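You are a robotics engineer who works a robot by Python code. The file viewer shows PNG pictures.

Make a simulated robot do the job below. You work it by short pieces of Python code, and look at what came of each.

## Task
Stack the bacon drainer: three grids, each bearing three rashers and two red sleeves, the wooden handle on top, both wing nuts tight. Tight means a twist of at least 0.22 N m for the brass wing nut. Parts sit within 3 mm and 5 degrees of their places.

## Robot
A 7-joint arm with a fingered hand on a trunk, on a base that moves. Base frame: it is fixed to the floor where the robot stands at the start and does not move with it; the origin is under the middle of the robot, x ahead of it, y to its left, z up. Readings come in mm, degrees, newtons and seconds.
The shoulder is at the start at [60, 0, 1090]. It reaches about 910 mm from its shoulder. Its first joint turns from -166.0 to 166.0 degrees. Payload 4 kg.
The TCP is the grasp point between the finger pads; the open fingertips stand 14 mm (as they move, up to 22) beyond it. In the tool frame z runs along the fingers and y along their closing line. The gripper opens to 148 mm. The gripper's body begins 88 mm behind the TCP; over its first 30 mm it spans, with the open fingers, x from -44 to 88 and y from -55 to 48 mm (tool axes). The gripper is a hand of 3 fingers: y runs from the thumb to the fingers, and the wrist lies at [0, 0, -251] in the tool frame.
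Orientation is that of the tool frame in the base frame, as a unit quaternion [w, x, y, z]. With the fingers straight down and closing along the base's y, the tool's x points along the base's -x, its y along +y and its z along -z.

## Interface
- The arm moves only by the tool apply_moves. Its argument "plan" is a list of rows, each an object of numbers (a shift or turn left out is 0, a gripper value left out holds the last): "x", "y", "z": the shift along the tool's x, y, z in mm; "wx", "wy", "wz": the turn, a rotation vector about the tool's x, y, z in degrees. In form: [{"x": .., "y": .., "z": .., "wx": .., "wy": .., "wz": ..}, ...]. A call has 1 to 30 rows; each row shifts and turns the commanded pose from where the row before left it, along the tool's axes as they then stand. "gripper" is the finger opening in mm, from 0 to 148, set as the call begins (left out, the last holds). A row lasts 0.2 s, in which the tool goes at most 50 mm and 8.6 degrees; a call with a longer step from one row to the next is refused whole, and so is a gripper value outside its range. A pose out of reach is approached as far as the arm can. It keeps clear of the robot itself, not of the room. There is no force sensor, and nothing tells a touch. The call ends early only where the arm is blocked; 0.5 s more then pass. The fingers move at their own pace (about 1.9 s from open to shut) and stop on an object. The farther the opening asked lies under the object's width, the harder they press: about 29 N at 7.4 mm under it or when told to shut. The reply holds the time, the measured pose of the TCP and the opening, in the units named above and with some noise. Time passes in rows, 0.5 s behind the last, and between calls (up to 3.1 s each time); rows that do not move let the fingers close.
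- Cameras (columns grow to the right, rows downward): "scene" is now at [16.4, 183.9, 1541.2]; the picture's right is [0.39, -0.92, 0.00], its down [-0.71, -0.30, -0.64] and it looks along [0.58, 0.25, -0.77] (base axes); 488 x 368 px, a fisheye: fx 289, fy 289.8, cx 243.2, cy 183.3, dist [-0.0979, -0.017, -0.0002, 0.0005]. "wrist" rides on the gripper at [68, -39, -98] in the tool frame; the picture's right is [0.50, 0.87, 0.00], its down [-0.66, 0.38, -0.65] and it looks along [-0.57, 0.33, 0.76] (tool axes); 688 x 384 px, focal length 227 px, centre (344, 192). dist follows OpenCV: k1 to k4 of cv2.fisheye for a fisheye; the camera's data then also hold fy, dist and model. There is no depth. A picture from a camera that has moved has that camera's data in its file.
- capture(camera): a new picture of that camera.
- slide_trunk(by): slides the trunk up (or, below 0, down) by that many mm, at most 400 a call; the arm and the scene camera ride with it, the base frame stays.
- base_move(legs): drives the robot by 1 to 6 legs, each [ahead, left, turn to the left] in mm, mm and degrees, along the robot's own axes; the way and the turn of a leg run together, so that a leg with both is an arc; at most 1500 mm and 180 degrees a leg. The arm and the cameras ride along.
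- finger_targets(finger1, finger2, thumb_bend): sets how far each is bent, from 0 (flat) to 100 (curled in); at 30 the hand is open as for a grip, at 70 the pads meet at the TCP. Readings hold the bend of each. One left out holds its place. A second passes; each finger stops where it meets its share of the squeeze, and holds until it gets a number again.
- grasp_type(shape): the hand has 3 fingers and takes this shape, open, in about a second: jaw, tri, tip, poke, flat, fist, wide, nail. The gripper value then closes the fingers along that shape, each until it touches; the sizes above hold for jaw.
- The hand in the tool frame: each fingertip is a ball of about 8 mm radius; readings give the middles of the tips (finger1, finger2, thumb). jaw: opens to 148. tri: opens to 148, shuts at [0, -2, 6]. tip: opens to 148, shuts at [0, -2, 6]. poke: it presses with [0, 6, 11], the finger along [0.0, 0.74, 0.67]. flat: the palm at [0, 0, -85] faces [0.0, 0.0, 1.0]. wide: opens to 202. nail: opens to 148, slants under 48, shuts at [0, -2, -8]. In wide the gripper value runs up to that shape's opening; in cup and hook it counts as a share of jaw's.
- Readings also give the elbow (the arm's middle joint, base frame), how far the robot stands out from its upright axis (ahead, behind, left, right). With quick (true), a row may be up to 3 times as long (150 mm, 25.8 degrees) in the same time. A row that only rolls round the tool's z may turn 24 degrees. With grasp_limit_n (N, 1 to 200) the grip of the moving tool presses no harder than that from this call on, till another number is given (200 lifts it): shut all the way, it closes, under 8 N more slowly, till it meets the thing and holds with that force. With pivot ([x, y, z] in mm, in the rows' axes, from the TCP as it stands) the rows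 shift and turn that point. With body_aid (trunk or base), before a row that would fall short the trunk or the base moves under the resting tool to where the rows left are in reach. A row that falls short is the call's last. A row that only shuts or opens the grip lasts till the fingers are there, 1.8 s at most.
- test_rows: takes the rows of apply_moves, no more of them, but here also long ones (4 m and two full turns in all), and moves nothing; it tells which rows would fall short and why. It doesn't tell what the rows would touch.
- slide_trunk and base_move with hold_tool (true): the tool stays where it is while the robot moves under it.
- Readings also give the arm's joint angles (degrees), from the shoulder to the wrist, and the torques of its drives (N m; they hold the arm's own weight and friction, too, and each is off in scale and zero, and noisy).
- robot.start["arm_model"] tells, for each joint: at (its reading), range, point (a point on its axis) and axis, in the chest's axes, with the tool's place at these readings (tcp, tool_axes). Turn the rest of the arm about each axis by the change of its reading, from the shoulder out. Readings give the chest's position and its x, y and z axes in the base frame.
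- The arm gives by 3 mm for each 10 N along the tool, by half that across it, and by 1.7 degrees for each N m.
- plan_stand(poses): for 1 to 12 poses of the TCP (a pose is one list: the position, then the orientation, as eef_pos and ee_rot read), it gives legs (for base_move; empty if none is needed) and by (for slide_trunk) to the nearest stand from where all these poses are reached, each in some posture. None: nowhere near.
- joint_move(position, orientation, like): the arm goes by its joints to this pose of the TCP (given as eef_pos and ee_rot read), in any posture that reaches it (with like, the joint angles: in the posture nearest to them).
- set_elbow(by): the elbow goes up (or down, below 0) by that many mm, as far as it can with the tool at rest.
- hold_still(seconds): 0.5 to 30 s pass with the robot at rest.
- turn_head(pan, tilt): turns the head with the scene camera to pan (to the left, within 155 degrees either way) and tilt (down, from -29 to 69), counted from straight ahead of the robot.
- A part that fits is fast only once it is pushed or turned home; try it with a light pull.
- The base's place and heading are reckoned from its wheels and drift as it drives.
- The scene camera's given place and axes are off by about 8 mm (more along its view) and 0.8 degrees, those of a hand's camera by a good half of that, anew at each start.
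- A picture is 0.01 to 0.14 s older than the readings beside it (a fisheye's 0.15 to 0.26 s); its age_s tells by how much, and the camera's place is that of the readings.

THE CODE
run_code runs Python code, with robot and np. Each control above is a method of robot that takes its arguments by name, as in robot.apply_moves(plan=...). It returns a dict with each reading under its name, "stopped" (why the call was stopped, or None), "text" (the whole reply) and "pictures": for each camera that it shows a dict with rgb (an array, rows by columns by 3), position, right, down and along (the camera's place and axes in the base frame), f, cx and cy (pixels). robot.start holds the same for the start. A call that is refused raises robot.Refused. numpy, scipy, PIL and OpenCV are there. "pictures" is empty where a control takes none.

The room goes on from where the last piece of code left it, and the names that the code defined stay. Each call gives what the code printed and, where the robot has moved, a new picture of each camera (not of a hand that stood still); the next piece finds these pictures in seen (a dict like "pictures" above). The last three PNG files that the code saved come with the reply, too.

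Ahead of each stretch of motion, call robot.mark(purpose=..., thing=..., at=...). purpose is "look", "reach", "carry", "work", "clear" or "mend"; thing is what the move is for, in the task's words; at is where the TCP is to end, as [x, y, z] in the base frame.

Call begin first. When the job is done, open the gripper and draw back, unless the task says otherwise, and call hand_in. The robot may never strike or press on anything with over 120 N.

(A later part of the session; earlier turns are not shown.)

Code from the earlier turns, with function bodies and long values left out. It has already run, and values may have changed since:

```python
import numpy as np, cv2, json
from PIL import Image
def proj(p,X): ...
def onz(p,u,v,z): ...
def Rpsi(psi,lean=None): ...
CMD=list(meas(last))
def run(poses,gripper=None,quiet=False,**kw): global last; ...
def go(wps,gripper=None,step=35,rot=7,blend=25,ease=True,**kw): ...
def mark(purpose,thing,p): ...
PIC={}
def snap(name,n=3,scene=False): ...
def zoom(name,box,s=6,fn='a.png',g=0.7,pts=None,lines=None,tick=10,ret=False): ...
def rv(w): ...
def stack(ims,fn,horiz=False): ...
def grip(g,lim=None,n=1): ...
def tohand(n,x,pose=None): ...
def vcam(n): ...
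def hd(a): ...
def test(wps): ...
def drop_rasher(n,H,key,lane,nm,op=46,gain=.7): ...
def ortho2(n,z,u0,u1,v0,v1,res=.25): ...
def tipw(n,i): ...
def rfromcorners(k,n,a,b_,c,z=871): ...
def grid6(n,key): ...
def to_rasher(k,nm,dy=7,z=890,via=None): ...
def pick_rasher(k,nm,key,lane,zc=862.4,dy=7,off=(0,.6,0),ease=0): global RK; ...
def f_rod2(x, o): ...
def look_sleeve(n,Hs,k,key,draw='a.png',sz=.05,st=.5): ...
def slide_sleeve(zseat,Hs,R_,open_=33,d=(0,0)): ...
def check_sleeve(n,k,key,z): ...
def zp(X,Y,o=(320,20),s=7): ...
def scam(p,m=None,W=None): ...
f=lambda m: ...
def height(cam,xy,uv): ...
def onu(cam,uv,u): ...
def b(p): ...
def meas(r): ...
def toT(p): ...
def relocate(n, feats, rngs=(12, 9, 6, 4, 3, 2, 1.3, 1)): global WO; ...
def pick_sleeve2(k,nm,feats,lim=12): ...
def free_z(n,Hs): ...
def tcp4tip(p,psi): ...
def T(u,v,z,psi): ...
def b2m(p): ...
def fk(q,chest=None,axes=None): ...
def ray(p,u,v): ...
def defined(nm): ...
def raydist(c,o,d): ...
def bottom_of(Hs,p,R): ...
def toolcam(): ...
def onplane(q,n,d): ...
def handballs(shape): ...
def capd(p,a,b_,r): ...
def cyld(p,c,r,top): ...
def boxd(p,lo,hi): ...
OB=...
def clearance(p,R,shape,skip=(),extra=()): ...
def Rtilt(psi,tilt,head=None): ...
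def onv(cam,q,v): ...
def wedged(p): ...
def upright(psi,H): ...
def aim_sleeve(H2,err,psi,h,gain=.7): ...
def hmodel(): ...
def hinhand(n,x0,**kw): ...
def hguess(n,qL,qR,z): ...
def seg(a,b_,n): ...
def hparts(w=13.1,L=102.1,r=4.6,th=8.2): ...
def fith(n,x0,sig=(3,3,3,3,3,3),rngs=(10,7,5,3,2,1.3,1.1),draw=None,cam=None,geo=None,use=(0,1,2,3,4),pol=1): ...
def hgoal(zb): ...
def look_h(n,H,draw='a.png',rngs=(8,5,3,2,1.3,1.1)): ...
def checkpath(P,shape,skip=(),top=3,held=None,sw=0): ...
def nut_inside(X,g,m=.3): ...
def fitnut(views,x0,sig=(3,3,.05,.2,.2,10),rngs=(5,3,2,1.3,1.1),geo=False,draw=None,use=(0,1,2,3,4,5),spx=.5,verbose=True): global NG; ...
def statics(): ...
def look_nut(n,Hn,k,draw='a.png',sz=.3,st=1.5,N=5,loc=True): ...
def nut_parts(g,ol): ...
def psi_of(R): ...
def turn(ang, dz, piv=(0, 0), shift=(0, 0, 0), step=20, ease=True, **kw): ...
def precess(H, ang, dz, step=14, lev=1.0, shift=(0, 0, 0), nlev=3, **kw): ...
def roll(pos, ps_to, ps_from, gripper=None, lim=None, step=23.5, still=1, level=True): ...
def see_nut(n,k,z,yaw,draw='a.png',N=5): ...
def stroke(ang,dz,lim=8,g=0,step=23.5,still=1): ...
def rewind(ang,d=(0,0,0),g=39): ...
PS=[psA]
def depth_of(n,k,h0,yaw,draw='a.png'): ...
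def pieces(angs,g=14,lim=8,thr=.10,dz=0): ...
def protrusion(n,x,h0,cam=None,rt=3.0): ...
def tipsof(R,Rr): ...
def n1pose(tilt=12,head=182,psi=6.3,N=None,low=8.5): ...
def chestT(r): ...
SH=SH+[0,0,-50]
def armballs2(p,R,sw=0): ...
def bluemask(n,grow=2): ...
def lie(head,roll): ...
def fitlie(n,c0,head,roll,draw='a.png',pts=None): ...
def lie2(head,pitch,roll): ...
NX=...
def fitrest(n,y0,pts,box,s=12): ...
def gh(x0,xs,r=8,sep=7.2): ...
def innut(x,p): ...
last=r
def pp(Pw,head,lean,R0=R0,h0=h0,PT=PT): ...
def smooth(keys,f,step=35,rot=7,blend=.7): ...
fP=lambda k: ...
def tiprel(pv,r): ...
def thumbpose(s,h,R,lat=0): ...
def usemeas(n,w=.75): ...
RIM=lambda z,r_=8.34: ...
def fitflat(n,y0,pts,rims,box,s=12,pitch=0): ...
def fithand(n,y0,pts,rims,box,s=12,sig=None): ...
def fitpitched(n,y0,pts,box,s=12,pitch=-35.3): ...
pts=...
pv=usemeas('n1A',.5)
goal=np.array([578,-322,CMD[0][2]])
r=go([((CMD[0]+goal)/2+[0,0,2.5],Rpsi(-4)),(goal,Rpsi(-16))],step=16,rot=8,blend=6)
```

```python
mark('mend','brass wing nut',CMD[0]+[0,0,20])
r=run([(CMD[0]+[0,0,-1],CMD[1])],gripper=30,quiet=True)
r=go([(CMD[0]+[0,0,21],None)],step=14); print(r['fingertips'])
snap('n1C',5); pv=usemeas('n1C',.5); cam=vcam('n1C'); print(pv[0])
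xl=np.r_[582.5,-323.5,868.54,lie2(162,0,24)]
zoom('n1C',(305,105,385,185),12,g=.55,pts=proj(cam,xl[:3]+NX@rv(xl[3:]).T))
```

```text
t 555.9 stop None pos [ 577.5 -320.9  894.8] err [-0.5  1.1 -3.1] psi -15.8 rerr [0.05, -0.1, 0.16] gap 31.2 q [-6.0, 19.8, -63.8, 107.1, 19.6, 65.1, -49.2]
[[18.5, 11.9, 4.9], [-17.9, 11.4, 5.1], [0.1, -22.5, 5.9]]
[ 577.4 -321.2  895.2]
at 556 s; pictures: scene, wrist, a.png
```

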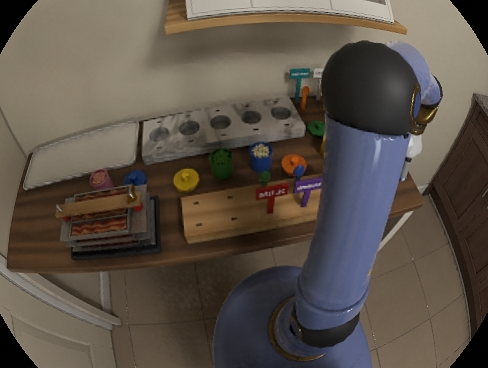

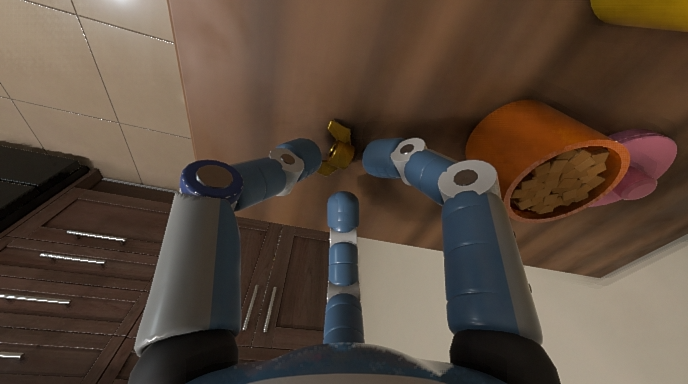

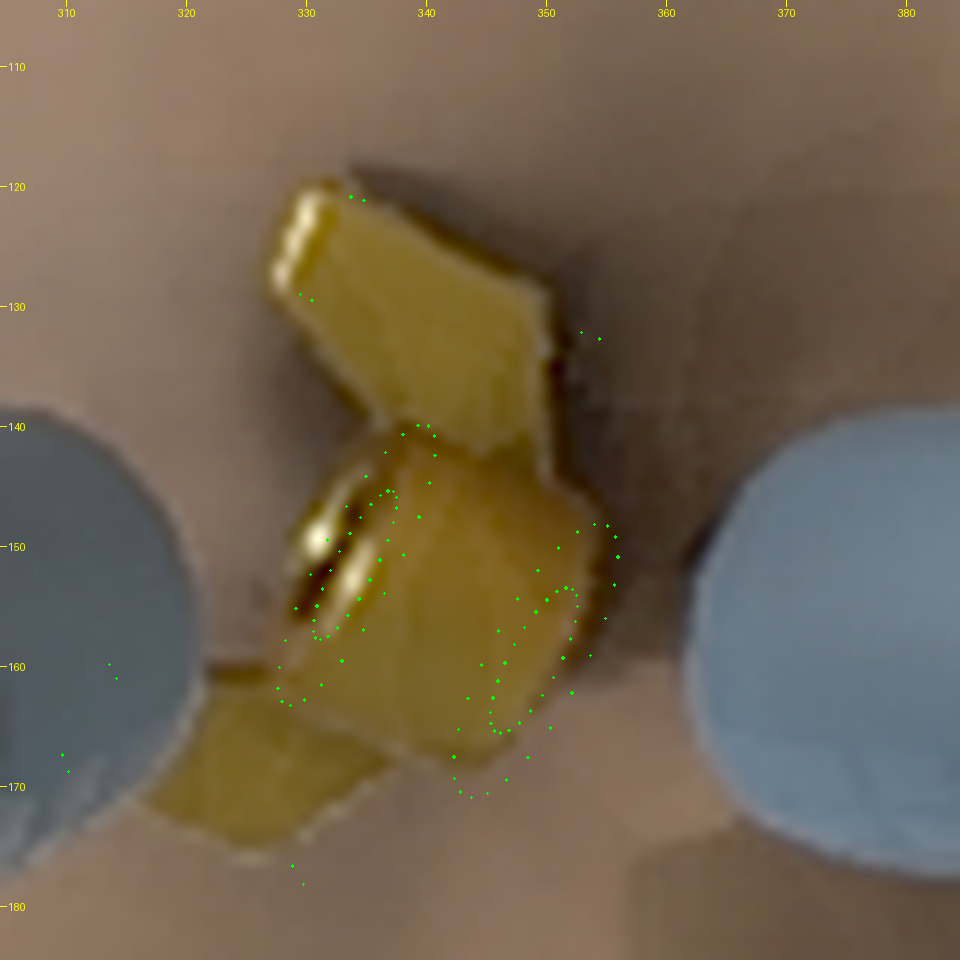

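```python
pts=[((-16.6,1.84,20.4),(331,120.2)),((-11,1.84,20.4),(327.8,129)),((-16.6,1.84,6),(350.3,128.7)),((16.6,1.84,6),(325.5,176.3)),((8.1,1.84,11.46),(327.5,162.3)),((-8.1,1.84,11.46),(336.5,139.8))]
yl,xl=fitflat('n1C',[581,-323,160,20,0],pts,[(0,(354.7,150)),(0,(351,161)),(0,(346,167.5)),(11.46,(337.3,146)),(11.46,(332.5,157))],(305,105,385,185))
tiprel(pv,last)
```

```text
[ 580.9 -322.4  164.3   21.7    0.3] [ 0.2 -0.3 -0.7 -0.6  1.4  2.1  2.7  0.8 -1.  -0.   1.3 -0.5  1.1  1.1
  0.4  0.7  0.9  0.2]
along -8.2 lateral -18.7 height 30.1
along -7.6 lateral 17.7 height 29.9
along 26.2 lateral -0.4 height 29.1
at 556 s; pictures: a.png
```

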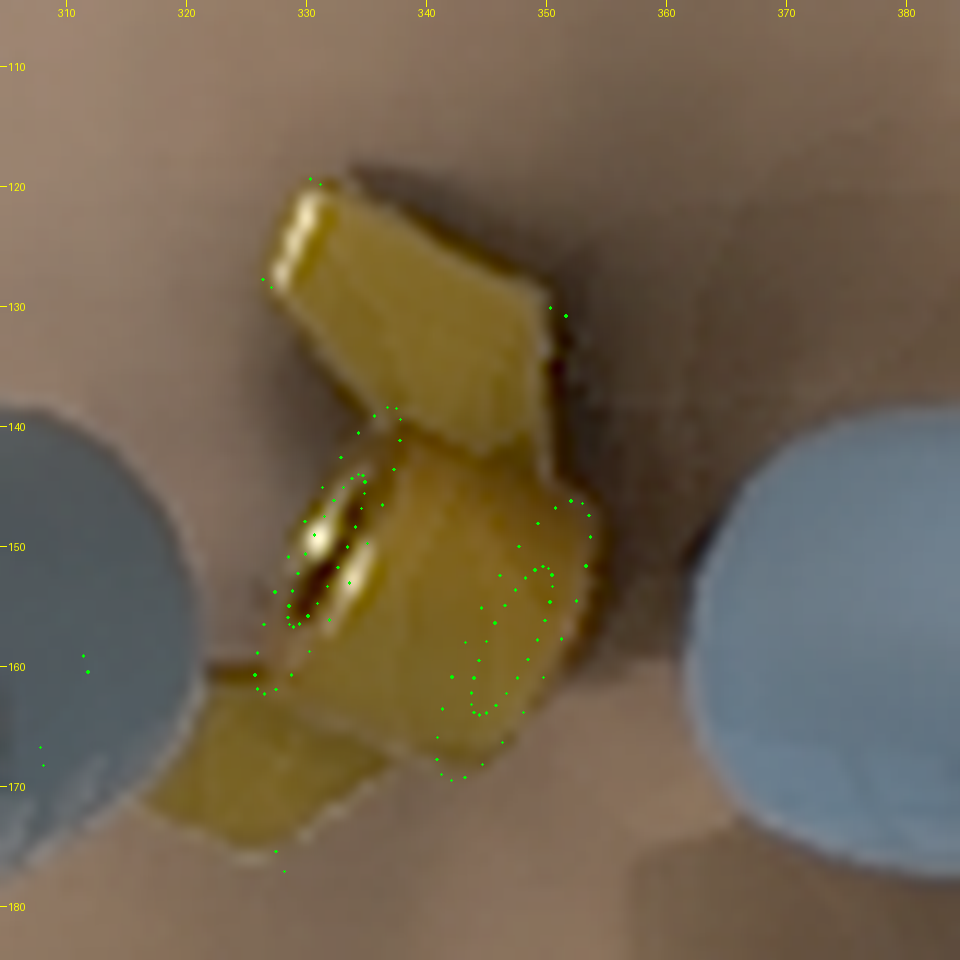

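```python
xl[:2]+=[0.4,-0.2]; hov=np.r_[xl[:2]+[1.5,0],899.5]; mark('mend','brass wing nut',hov)
r=roll(hov,yl[2]-360,-16,gripper=0,lim=20,still=0)
print(r['joint torques'],r['fingertips'],r['bend'])
snap('n1D',5); pv=usemeas('n1D',.5); cam=vcam('n1D'); print(pv[0]); zoom('n1D',(310,115,390,185),12,g=.55,pts=proj(cam,xl[:3]+NX@rv(xl[3:]).T)); tiprel(pv,r)
```

```text
t 558.2 stop None pos [ 581.8 -322.5  896.8] err [-1.   0.1 -2.7] psi 164.2 rerr [-0.26, 0.0, -0.15] gap 0.0 q [-14.1, 55.6, -99.7, 106.3, 54.5, 88.5, 100.9]
[0.49, -11.17, -6.77, -4.14, 0.0, 0.03, -0.02] [[5.6, 3.6, 6.0], [-4.7, 3.8, 6.4], [-0.2, -5.0, 6.3]] [71.0, 71.0, 70.0]
[ 582.1 -322.9  897.1]
along 2.8 lateral 5.7 height 30.9
along 2.9 lateral -4.6 height 30.5
along -5.9 lateral -0.1 height 30.6
at 558 s; pictures: scene, wrist, a.png
```

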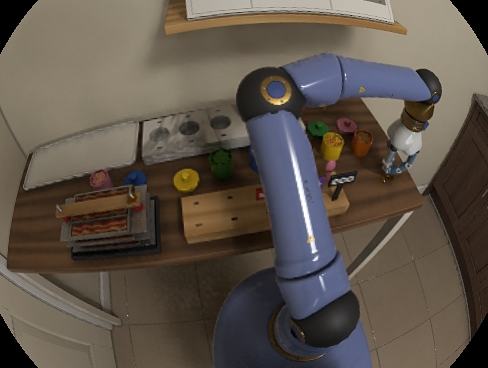

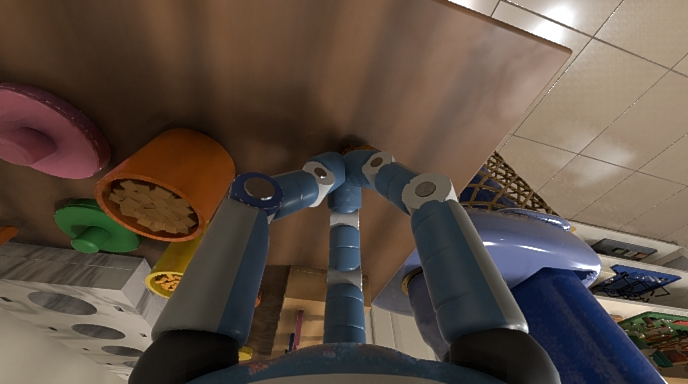

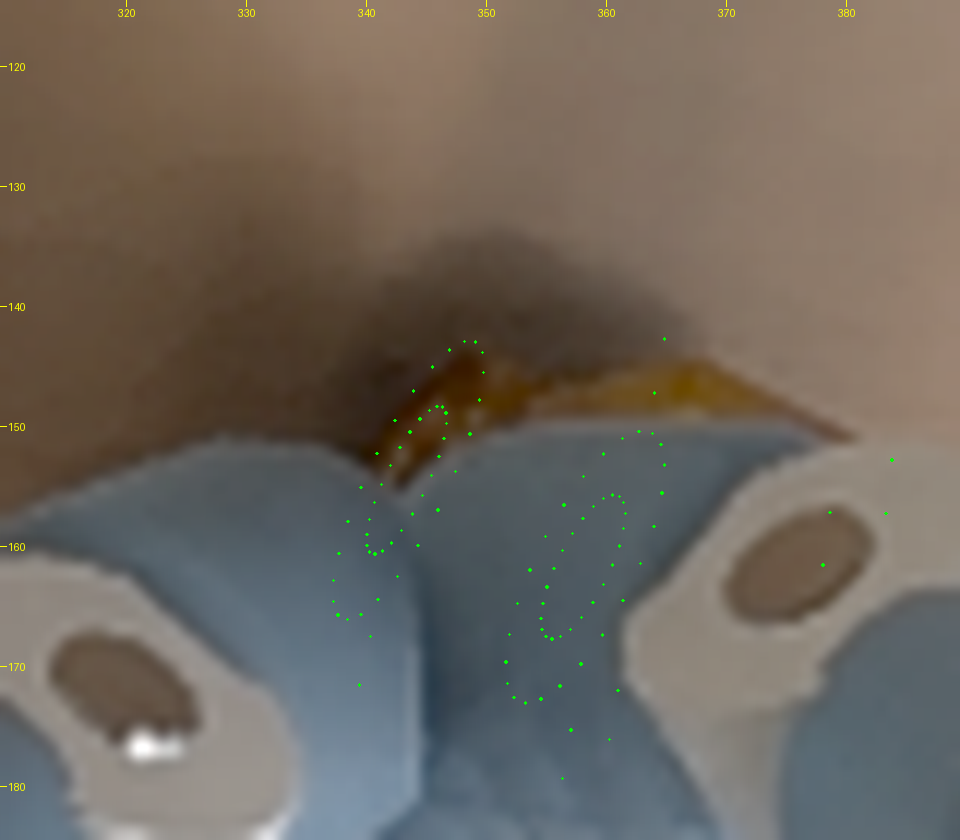

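```python
def armcheck(r):
    E=b2m(r['elbow']); p,R=meas(r); W=p+R@[0,0,-251]; J=fk(r['joint angles'])
    up_=[SH+(E-SH)*t for t in np.linspace(.2,1,17)]; fo=[E+(W-E)*t for t in np.linspace(0,1,17)]
    print('elbow',E,'wrist',W,'upper-signs %.0f'%min(OB['woodsigns'](c)-55 for c in up_),'fore-signs %.0f'%min(OB['woodsigns'](c)-60 for c in fo),'shelf %.0f'%min(OB['shelf'](c)-65 for c in fo))
armcheck(last)
snap('n1E',3,scene=True); stack([zoom('n1Es',(220,120,400,260),5,g=.6,ret=True)],'a.png',True)
```

```text
elbow [ 579.5    2.2 1133.4] wrist [ 581.9 -321.4 1147.8] upper-signs 32 fore-signs 86 shelf 76
at 558 s; pictures: a.png
```

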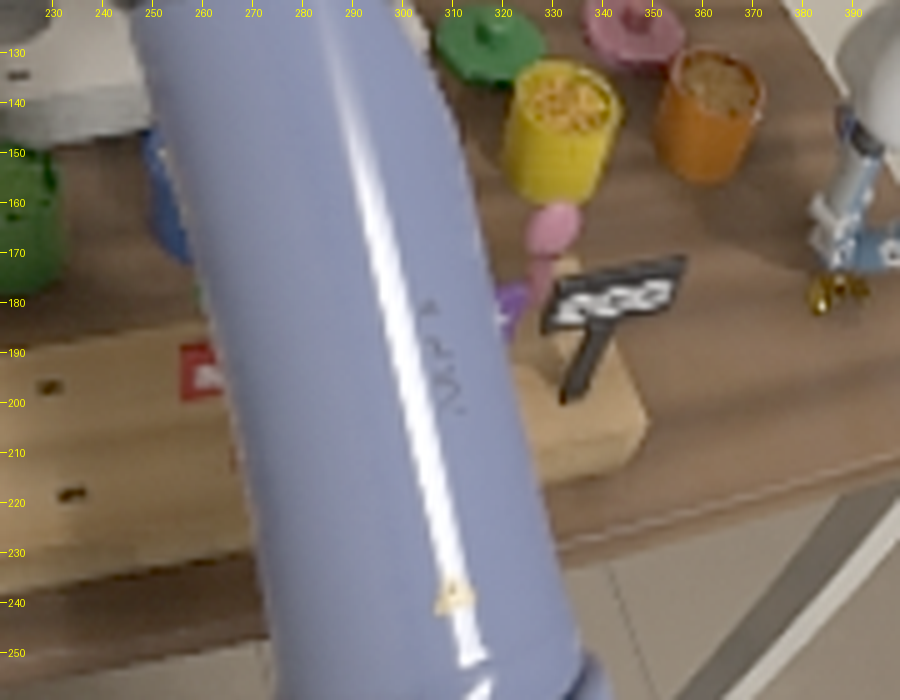

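```python
goal=CMD[0]+1.5*hd(yl[2])-0.8*hd(yl[2]+90)+[0,0,-7.8]; mark('mend','brass wing nut',goal)
r=run([(np.r_[goal[:2],CMD[0][2]-4.5],CMD[1]),(goal,CMD[1])]); print(r['joint torques'],r['fingertips'],r['bend']); armcheck(r)
snap('n1F',5); pv=usemeas('n1F',.5); cam=vcam('n1F'); print(pv[0]); zoom('n1F',(310,115,390,185),12,g=.55,pts=proj(cam,xl[:3]+NX@rv(xl[3:]).T)); tiprel(pv,r)
```

```text
t 559.0 stop None pos [ 581.1 -322.4  890.8] err [-0.5 -1.  -0.9] psi 164.5 rerr [-0.1, -0.05, 0.18] gap 0.0 q [-14.5, 55.8, -99.3, 107.3, 54.8, 87.6, 100.4]
[0.17, -9.52, -4.9, -3.12, 0.2, 0.06, 0.05] [[5.6, 3.6, 6.0], [-4.7, 3.8, 6.4], [-0.2, -5.0, 6.3]] [71.0, 71.0, 70.0]
elbow [ 577.     0.8 1132.7] wrist [ 580.9 -321.9 1141.8] upper-signs 32 fore-signs 84 shelf 79
[ 581.3 -322.2  890.9]
along 3.7 lateral 5.3 height 24.8
along 4.0 lateral -5.0 height 24.3
along -4.8 lateral -0.5 height 24.5
at 559 s; pictures: scene, wrist, a.png
```

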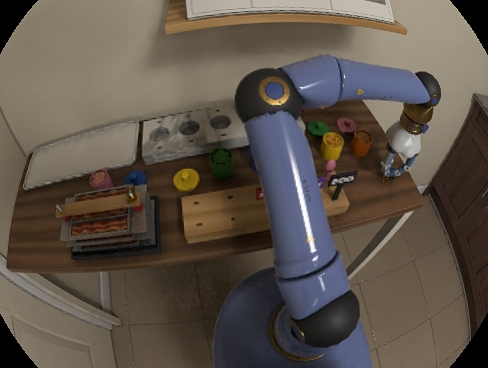

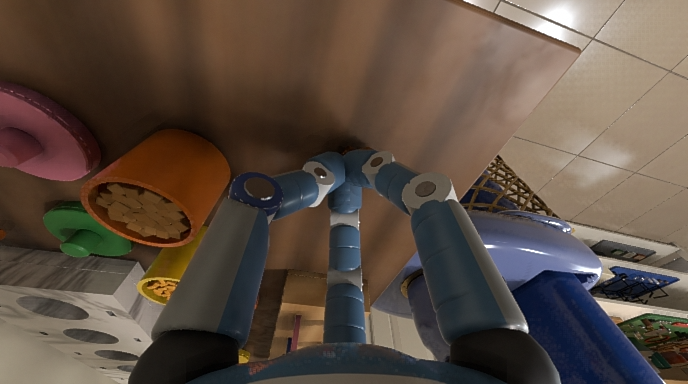

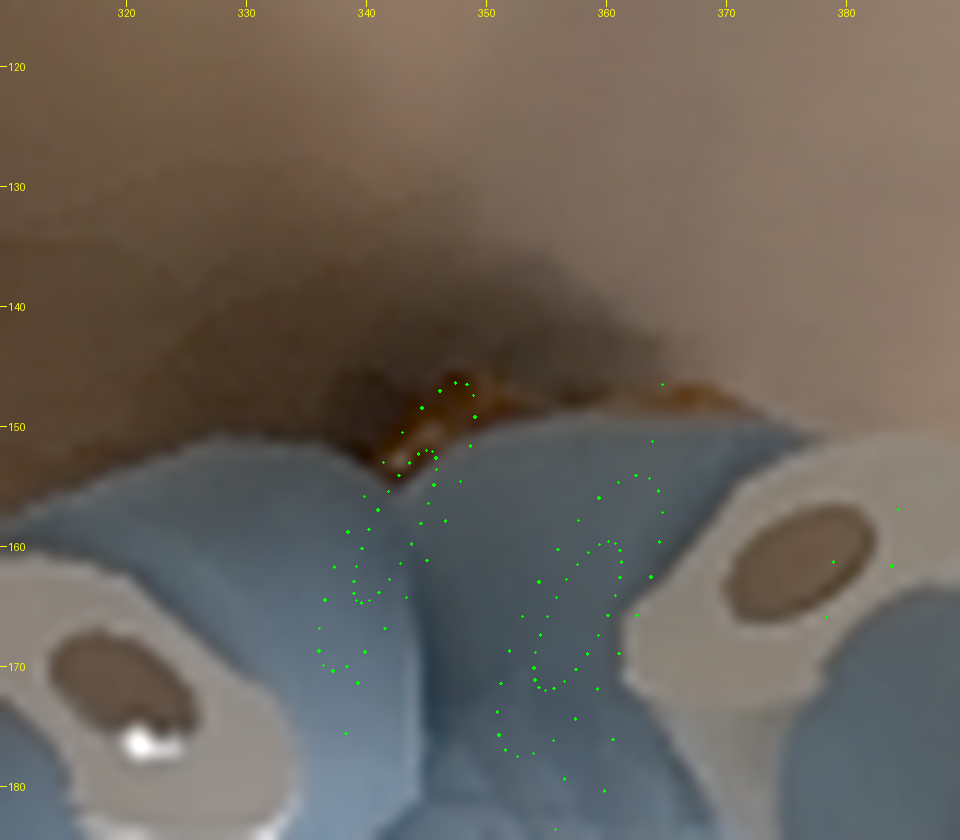

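```python
cB=CMD[0].copy(); dr=hd(yl[2]+180)
P=[(cB+dr*a+[0,0,z],CMD[1]) for a,z in ((2,0),(6,0),(10.5,-.7),(13.5,-1.8))]
mark('mend','brass wing nut',P[-1][0])
r=run(P); print(r['joint torques'],r['fingertips']); armcheck(r)
snap('n1G',5,scene=True); pv=usemeas('n1G',.5); cam=vcam('n1G'); tiprel(pv,r)
def tipped(th,slide=0):
    rr=lie2(yl[2],th,yl[4]); n_=-hd(yl[2])*np.sin(np.radians(th))+[0,0,np.cos(np.radians(th))]
    return np.r_[np.r_[xl[:2],860.2]+slide*dr+8.34*n_,rr]
xt=tipped(35); cs=scam(PIC['n1Gs'])
stack([zoom('n1G',(320,130,400,210),9,g=.55,ret=True,pts=proj(cam,xt[:3]+NX@rv(xt[3:]).T)),zoom('n1Gs',(372,155,412,195),18,g=.55,ret=True)],'a.png',True)
```

```text
t 560.2 stop None pos [ 592.4 -326.5  891.4] err [-2.2 -1.5  1.5] psi 164.5 rerr [-0.2, 0.16, 0.18] gap 0.0 q [-13.6, 56.3, -98.1, 104.8, 55.3, 88.2, 102.2]
[0.08, -8.93, -2.93, -2.16, 0.58, -0.03, 0.04] [[5.6, 3.6, 6.0], [-4.7, 3.8, 6.4], [-0.2, -5.0, 6.3]]
elbow [ 581.7    2.8 1130.8] wrist [ 593.1 -325.6 1142.4] upper-signs 29 fore-signs 84 shelf 68
along -8.7 lateral 5.9 height 25.4
along -8.5 lateral -4.4 height 24.9
along -17.3 lateral 0.1 height 25.0
at 560 s; pictures: scene, wrist, a.png
```

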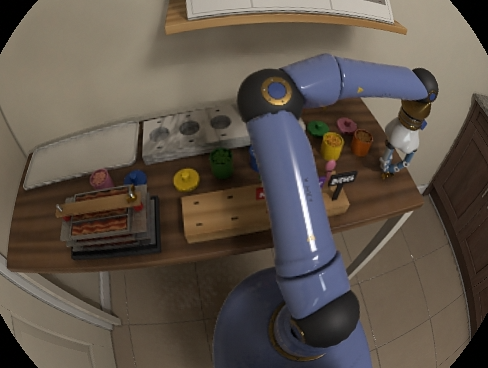

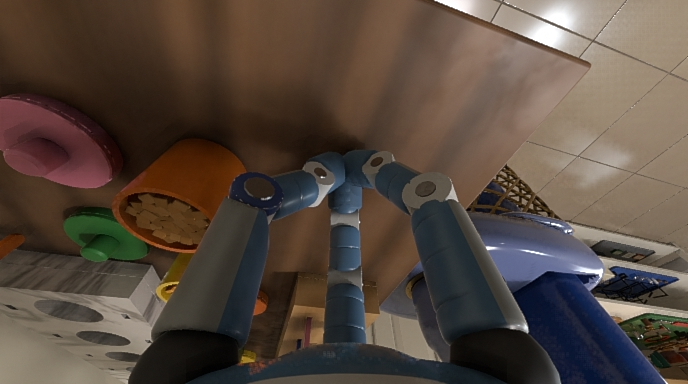

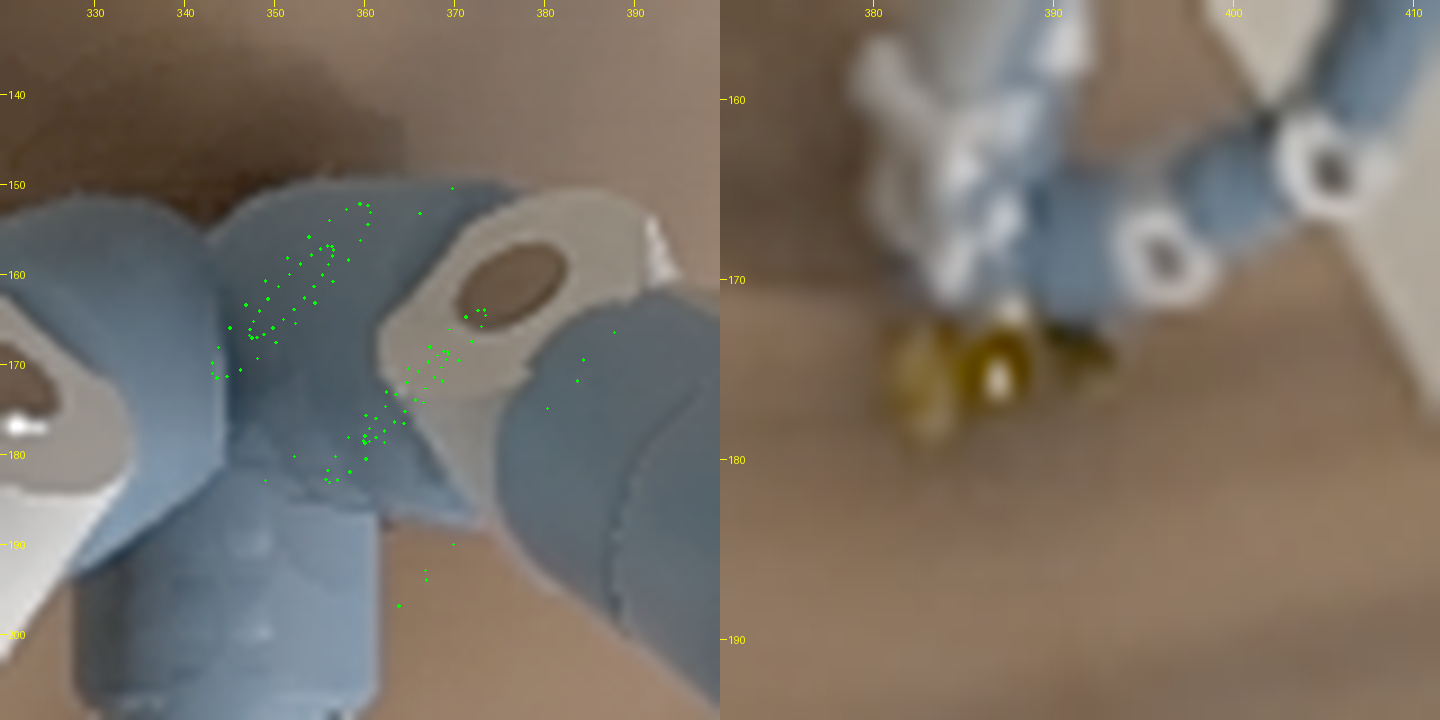

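```python
ims=[]
def edges(x):
    Rn=rv(x[3:]); L=[x[:3]+RIM(0)[::6]@Rn.T,x[:3]+RIM(11.46)[::6]@Rn.T]
    for sx in (1,-1): L.append(x[:3]+np.array([(sx*8.3,0,1),(sx*16.6,0,7),(sx*16.6,0,20.4),(sx*11,0,20.4),(sx*8.3,0,11.5)])@Rn.T)
    return L
box=(376,164,400,188)
c0_=scam(PIC['n1Es']); ims.append(zoom('n1Es',box,20,g=.5,ret=True,tick=0)); ims.append(zoom('n1Es',box,20,g=.5,ret=True,tick=0,lines=[proj(c0_,L) for L in edges(xl)])); ims.append(zoom('n1Gs',box,20,g=.5,ret=True,tick=0))
for th,sl in ((35,0),(18,6),(0,12.5)): ims.append(zoom('n1Gs',box,20,g=.5,ret=True,tick=0,lines=[proj(cs,L) for L in edges(tipped(th,sl))]))
W=Image.new('RGB',(1440,960))
for i,im in enumerate(ims): W.paste(im,((i%3)*480,(i//3)*480))
W.save('a.png')
stack([zoom('n1G',(325,135,405,205),7,g=.45,ret=True,pts=proj(cam,tipped(th,sl)[:3]+NX@rv(tipped(th,sl)[3:]).T)) for th,sl in ((18,6),(0,12.5))],'b.png',True)
```

```text
at 560 s; pictures: a.png, b.png
```

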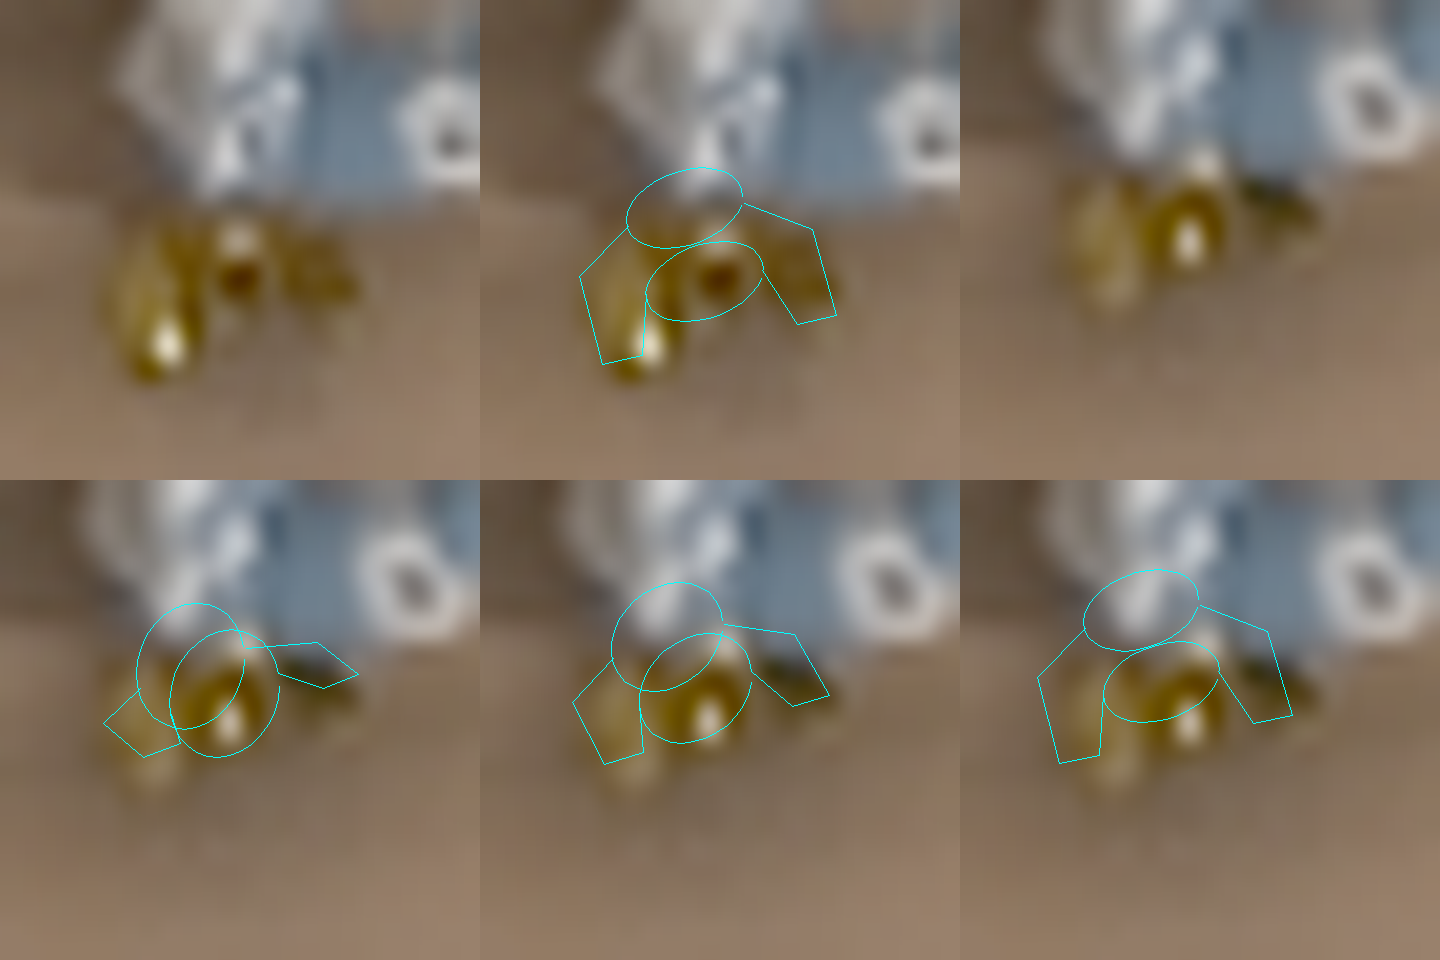

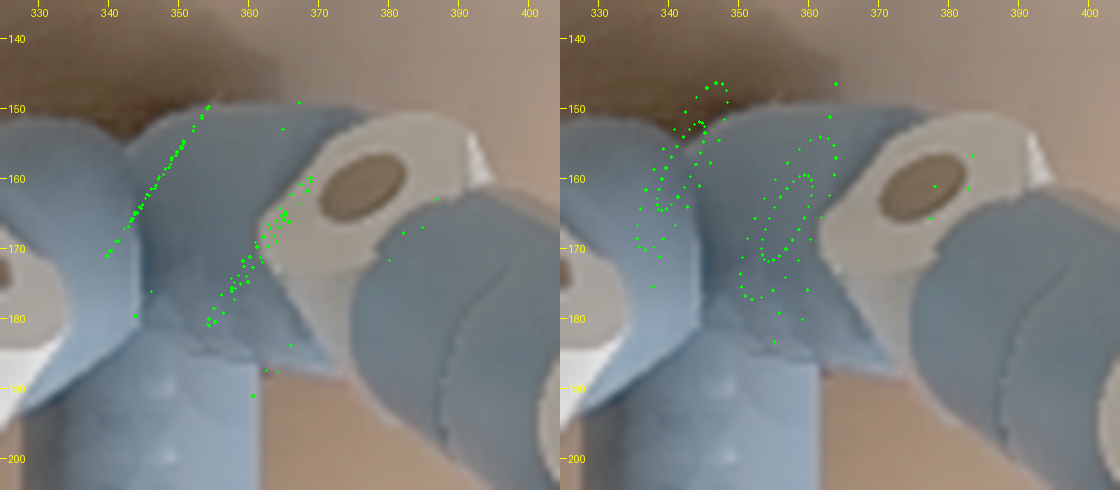

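```python
P=[(cB+dr*a+[0,0,z],CMD[1]) for a,z in ((16,-1.4),(20.5,-1.2),(24.5,-1.5))]
mark('mend','brass wing nut',P[-1][0])
r=run(P); print(r['joint torques'],r['fingertips']); armcheck(r)
def show2(n,cands):
    snap(n,5,scene=True); pv=usemeas(n,.5); cam=vcam(n); tiprel(pv,last); cs=scam(PIC[n+'s'],); box=(372,158,398,184)
    ims=[zoom(n+'s',box,14,g=.5,ret=True,tick=0)]+[zoom(n+'s',box,14,g=.5,ret=True,tick=0,lines=[proj(cs,L)+[.7,.6] for L in edges(tipped(th,sl))]) for th,sl in cands]
    ims+=[zoom(n,(330,140,403,213),5,g=.5,ret=True)]+[zoom(n,(330,140,403,213),5,g=.5,ret=True,lines=[proj(cam,L) for L in edges(tipped(th,sl))]) for th,sl in cands]
    W=Image.new('RGB',(365*4,730))
    for i,im in enumerate(ims): W.paste(im,((i%4)*365,(i//4)*365))
    W.save('a.png')
show2('n1H',[(20,17),(35,12),(52,6)])
```

```text
t 561.2 stop None pos [ 605.5 -330.1  887.3] err [ 0.3 -2.1 -2.9] psi 164.5 rerr [-0.1, -0.05, 0.18] gap 0.0 q [-12.7, 56.8, -96.6, 102.9, 56.2, 88.3, 103.6]
[0.45, -11.96, -7.07, -3.58, 0.12, -0.08, 0.03] [[5.6, 3.6, 6.0], [-5.2, 3.6, 6.4], [-0.5, -5.9, 6.1]]
elbow [ 586.1   -5.5 1126.6] wrist [ 605.3 -329.6 1138.3] upper-signs 26 fore-signs 81 shelf 59
along -21.4 lateral 6.0 height 21.5
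along -21.4 lateral -4.8 height 21.1
along -30.9 lateral -0.1 height 21.4
at 561 s; pictures: scene, wrist, a.png
```

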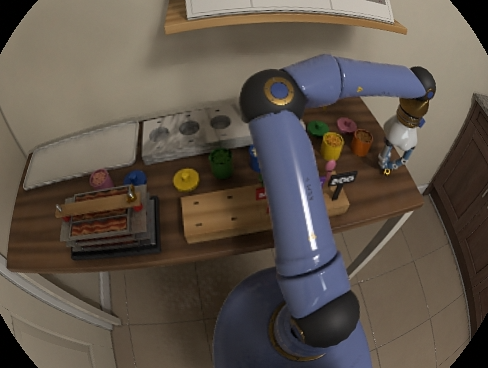

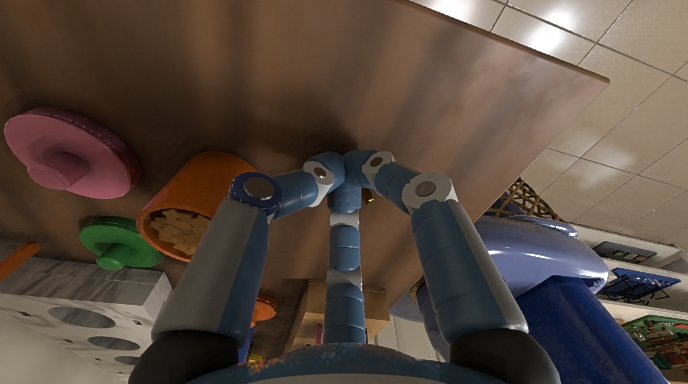

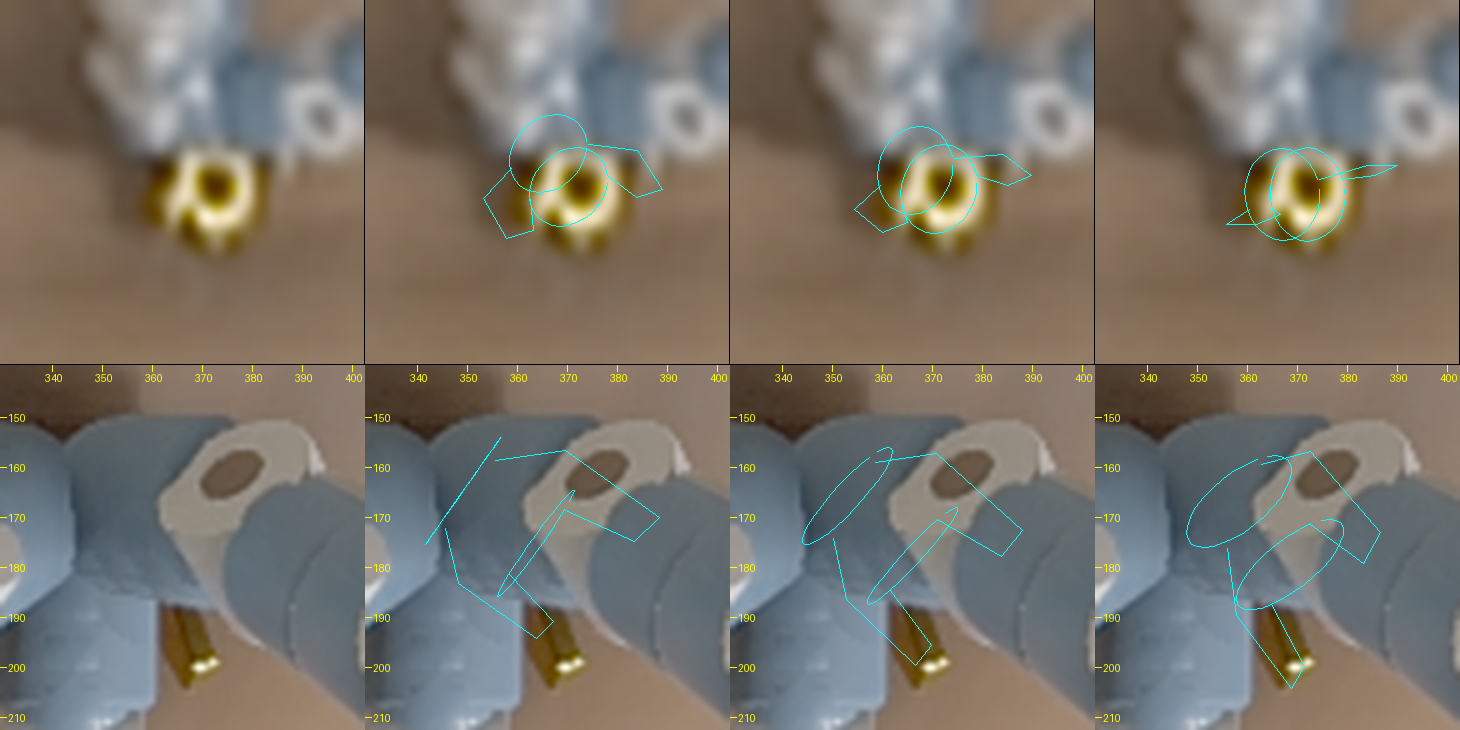

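```python
c2=CMD[0].copy()
P=[(c2+dr*a+[0,0,z],CMD[1]) for a,z in ((1.5,-1.4),(4,-3.3),(7.3,-5.8),(11,-6.8),(16,-6.3))]
mark('mend','brass wing nut',P[-1][0])
r=run(P); print(r['joint torques'],r['fingertips']); armcheck(r)
show2('n1I',[(55,20),(70,12),(90,5)])
```

```text
t 562.5 stop None pos [ 619.2 -333.4  880.6] err [-1.4 -1.1 -3.3] psi 164.5 rerr [-0.05, 0.1, 0.18] gap 0.0 q [-11.6, 57.7, -94.8, 100.6, 57.3, 88.2, 105.4]
[0.37, -12.04, -7.25, -3.36, 0.11, -0.09, 0.0] [[5.6, 3.6, 6.0], [-5.2, 3.6, 6.4], [-0.5, -5.9, 6.1]]
elbow [ 588.7  -11.  1119.8] wrist [ 619.6 -333.2 1131.6] upper-signs 21 fore-signs 75 shelf 51
along -35.9 lateral 5.7 height 15.0
along -35.9 lateral -5.1 height 14.6
along -45.4 lateral -0.4 height 14.9
at 563 s; pictures: scene, wrist, a.png
```

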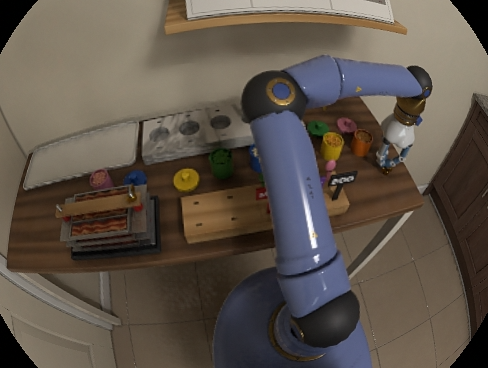

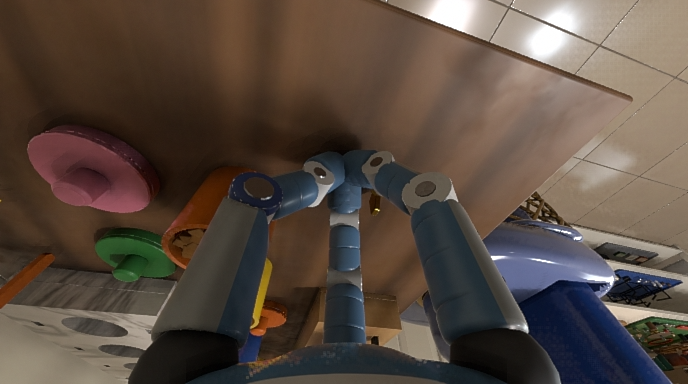

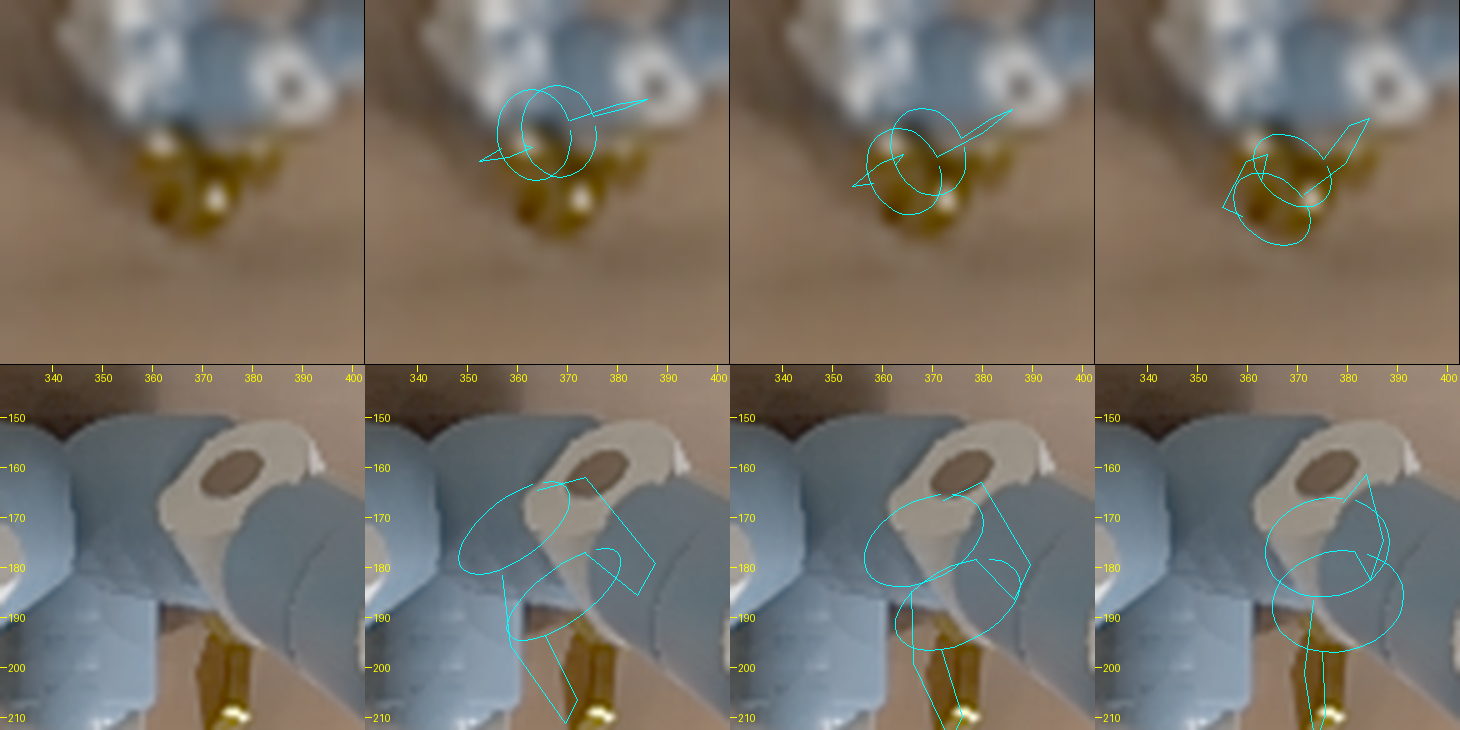

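```python
goal=np.array([595,-325.5,900.]); mark('reach','brass wing nut',goal)
r=run([(CMD[0]+2*dr+[0,0,7],CMD[1]),(CMD[0]+1*dr+[0,0,16.5],CMD[1])],quiet=True)
r=roll(goal,-176,-195.7,gripper=38,lim=8,step=8,still=0); armcheck(r); print(r['fingertips'])
snap('n1J',5); pv=usemeas('n1J',.5); cam=vcam('n1J'); print(pv[0])
x=fitnut([(bluemask('n1J',1),cam)],[593.6,-326.1,860.2,0,0,94],sig=(3,3,.05,.2,.2,10),use=(0,1,2,3,5),draw='a.png')
```

```text
t 564.3 stop None pos [ 594.1 -325.5  897.1] err [-0.9  0.  -2.9] psi -176.1 rerr [-0.07, 0.09, -0.06] gap 36.5 q [-13.9, 52.2, -95.5, 103.9, 52.0, 85.8, 85.3]
elbow [ 573.     1.8 1149.8] wrist [ 594.5 -325.2 1148.1] upper-signs 42 fore-signs 100 shelf 64
[[23.1, 13.0, 6.3], [-22.7, 13.8, 5.8], [0.1, -27.0, 5.5]]
[ 594.2 -325.8  897.3]
nut [591.38, -325.95, 860.2, 0.05, 0.01, 88.73] 0:11/0.33 1:13/0.30 2:13/0.34 3:5/0.35 5:11/0.25
at 564 s; pictures: scene, wrist, a.png
```

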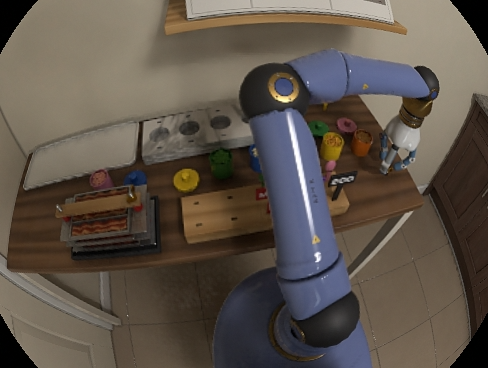

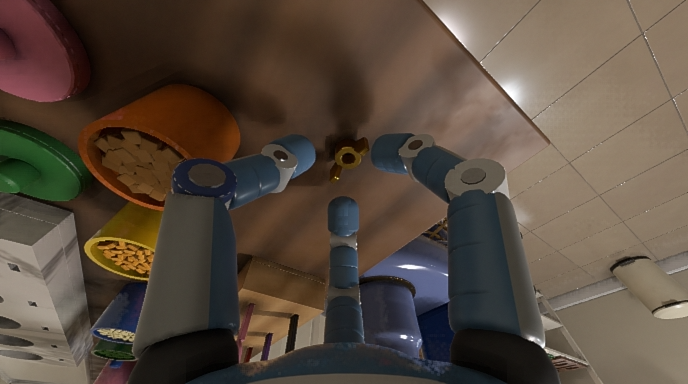

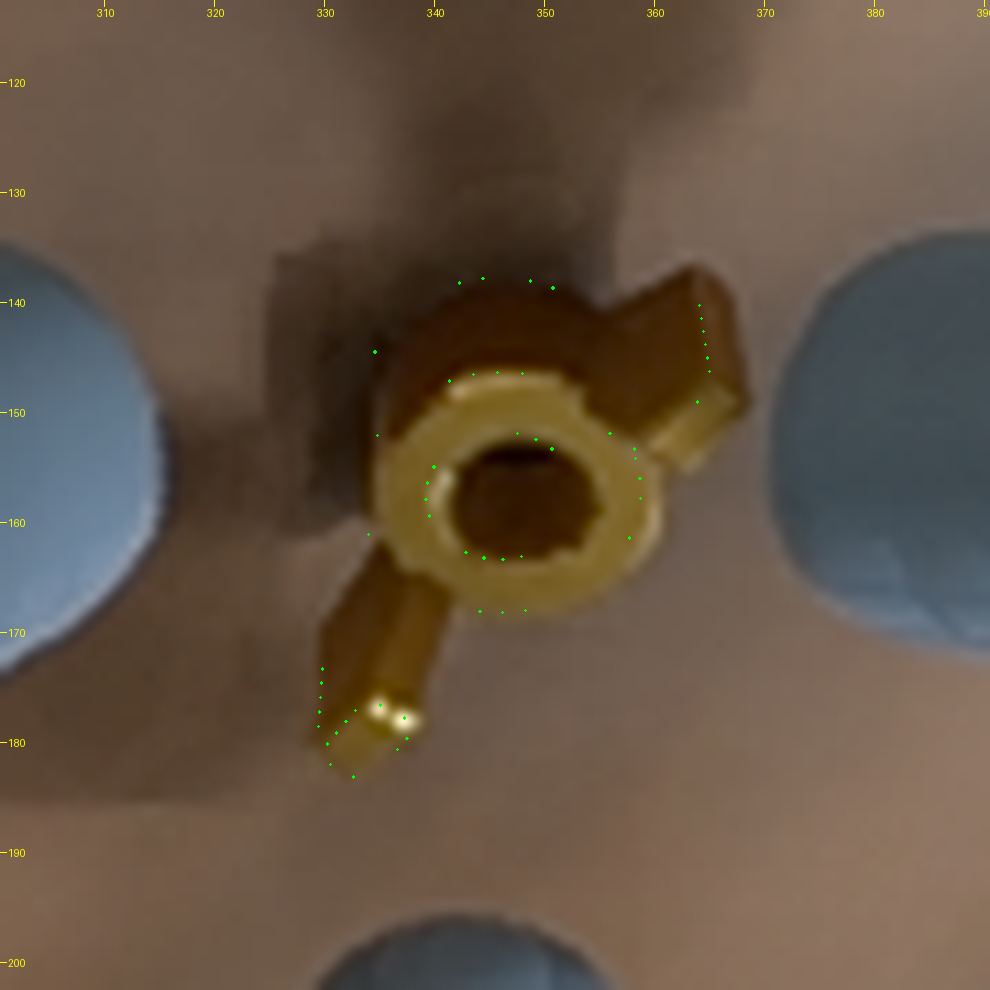

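```python
w=onz(cam,347.7,157.8,871.66); wa=onz(cam,363.8,151.2,880.6); wb=onz(cam,333.5,179.3,880.6); yw=np.degrees(np.arctan2(*(wb-wa)[1::-1])); print(w,(wa+wb)/2,yw)
x=fitnut([(bluemask('n1J',1),cam)],[*w[:2],860.2,0,0,yw],sig=(1,1,.05,.2,.2,3),rngs=(1.6,1.3,1.1),use=(0,1,2,3,5))
N1=x[:3].copy(); PS[0]=x[5]+90-360
goal=np.r_[N1[:2]+[1.0,0.1],860.2+14.3+2.9]; mark('reach','brass wing nut',goal)
r=go([(np.r_[goal[:2],890],Rpsi(PS[0])),(goal,Rpsi(PS[0]))],step=12,blend=4); armcheck(r); print(r['joint torques'],r['fingertips'])
snap('n1K',5); pv=usemeas('n1K',.5); cam=vcam('n1K'); print(pv[0])
x=fitnut([(bluemask('n1K',1),cam)],x,sig=(3,3,.05,.2,.2,5),rngs=(4,3,2,1.3,1.1),use=(0,1,2,3,5),draw='a.png')
print([np.round(pv[0]+pv[1]@np.array(q)-x[:3],1).tolist() for q in r['fingertips']]); Hn=tohand('n1K',x,pv); print(np.round(Hn,2))
```

```text
[ 590.4 -326.5  871.7] [ 590.3 -326.2  880.6] 82.27565792114355
nut [590.17, -326.35, 860.2, -0.04, -0.0, 83.14] 0:24/0.23 1:23/0.22 2:16/0.37 3:8/0.23 5:12/0.13
t 565.5 stop None pos [ 590.4 -327.2  875.2] err [-0.8 -0.9 -2.2] psi 173.3 rerr [0.04, 0.16, 0.15] gap 37.5 q [-13.1, 55.7, -95.4, 106.4, 55.5, 85.2, 93.1]
elbow [ 582.7   -4.  1133. ] wrist [ 591.1 -327.4 1126.2] upper-signs 30 fore-signs 84 shelf 78
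[0.03, -11.27, -6.81, -3.35, -0.03, -0.09, 0.0] [[23.1, 13.0, 6.3], [-22.7, 13.8, 5.8], [0.1, -27.0, 5.5]]
[ 590.7 -327.3  875.6]
nut [590.48, -326.6, 860.21, -0.07, -0.05, 82.2] 0:23/0.31 1:20/0.60 2:17/0.31 3:4/0.27 5:11/0.37
[[-15.4, -22.1, 9.1], [-10.8, 23.4, 9.6], [27.0, -4.0, 9.9]]
[  0.3  -0.7 -15.4  -0.1   0.1 -91. ]
at 565 s; pictures: scene, wrist, a.png
```

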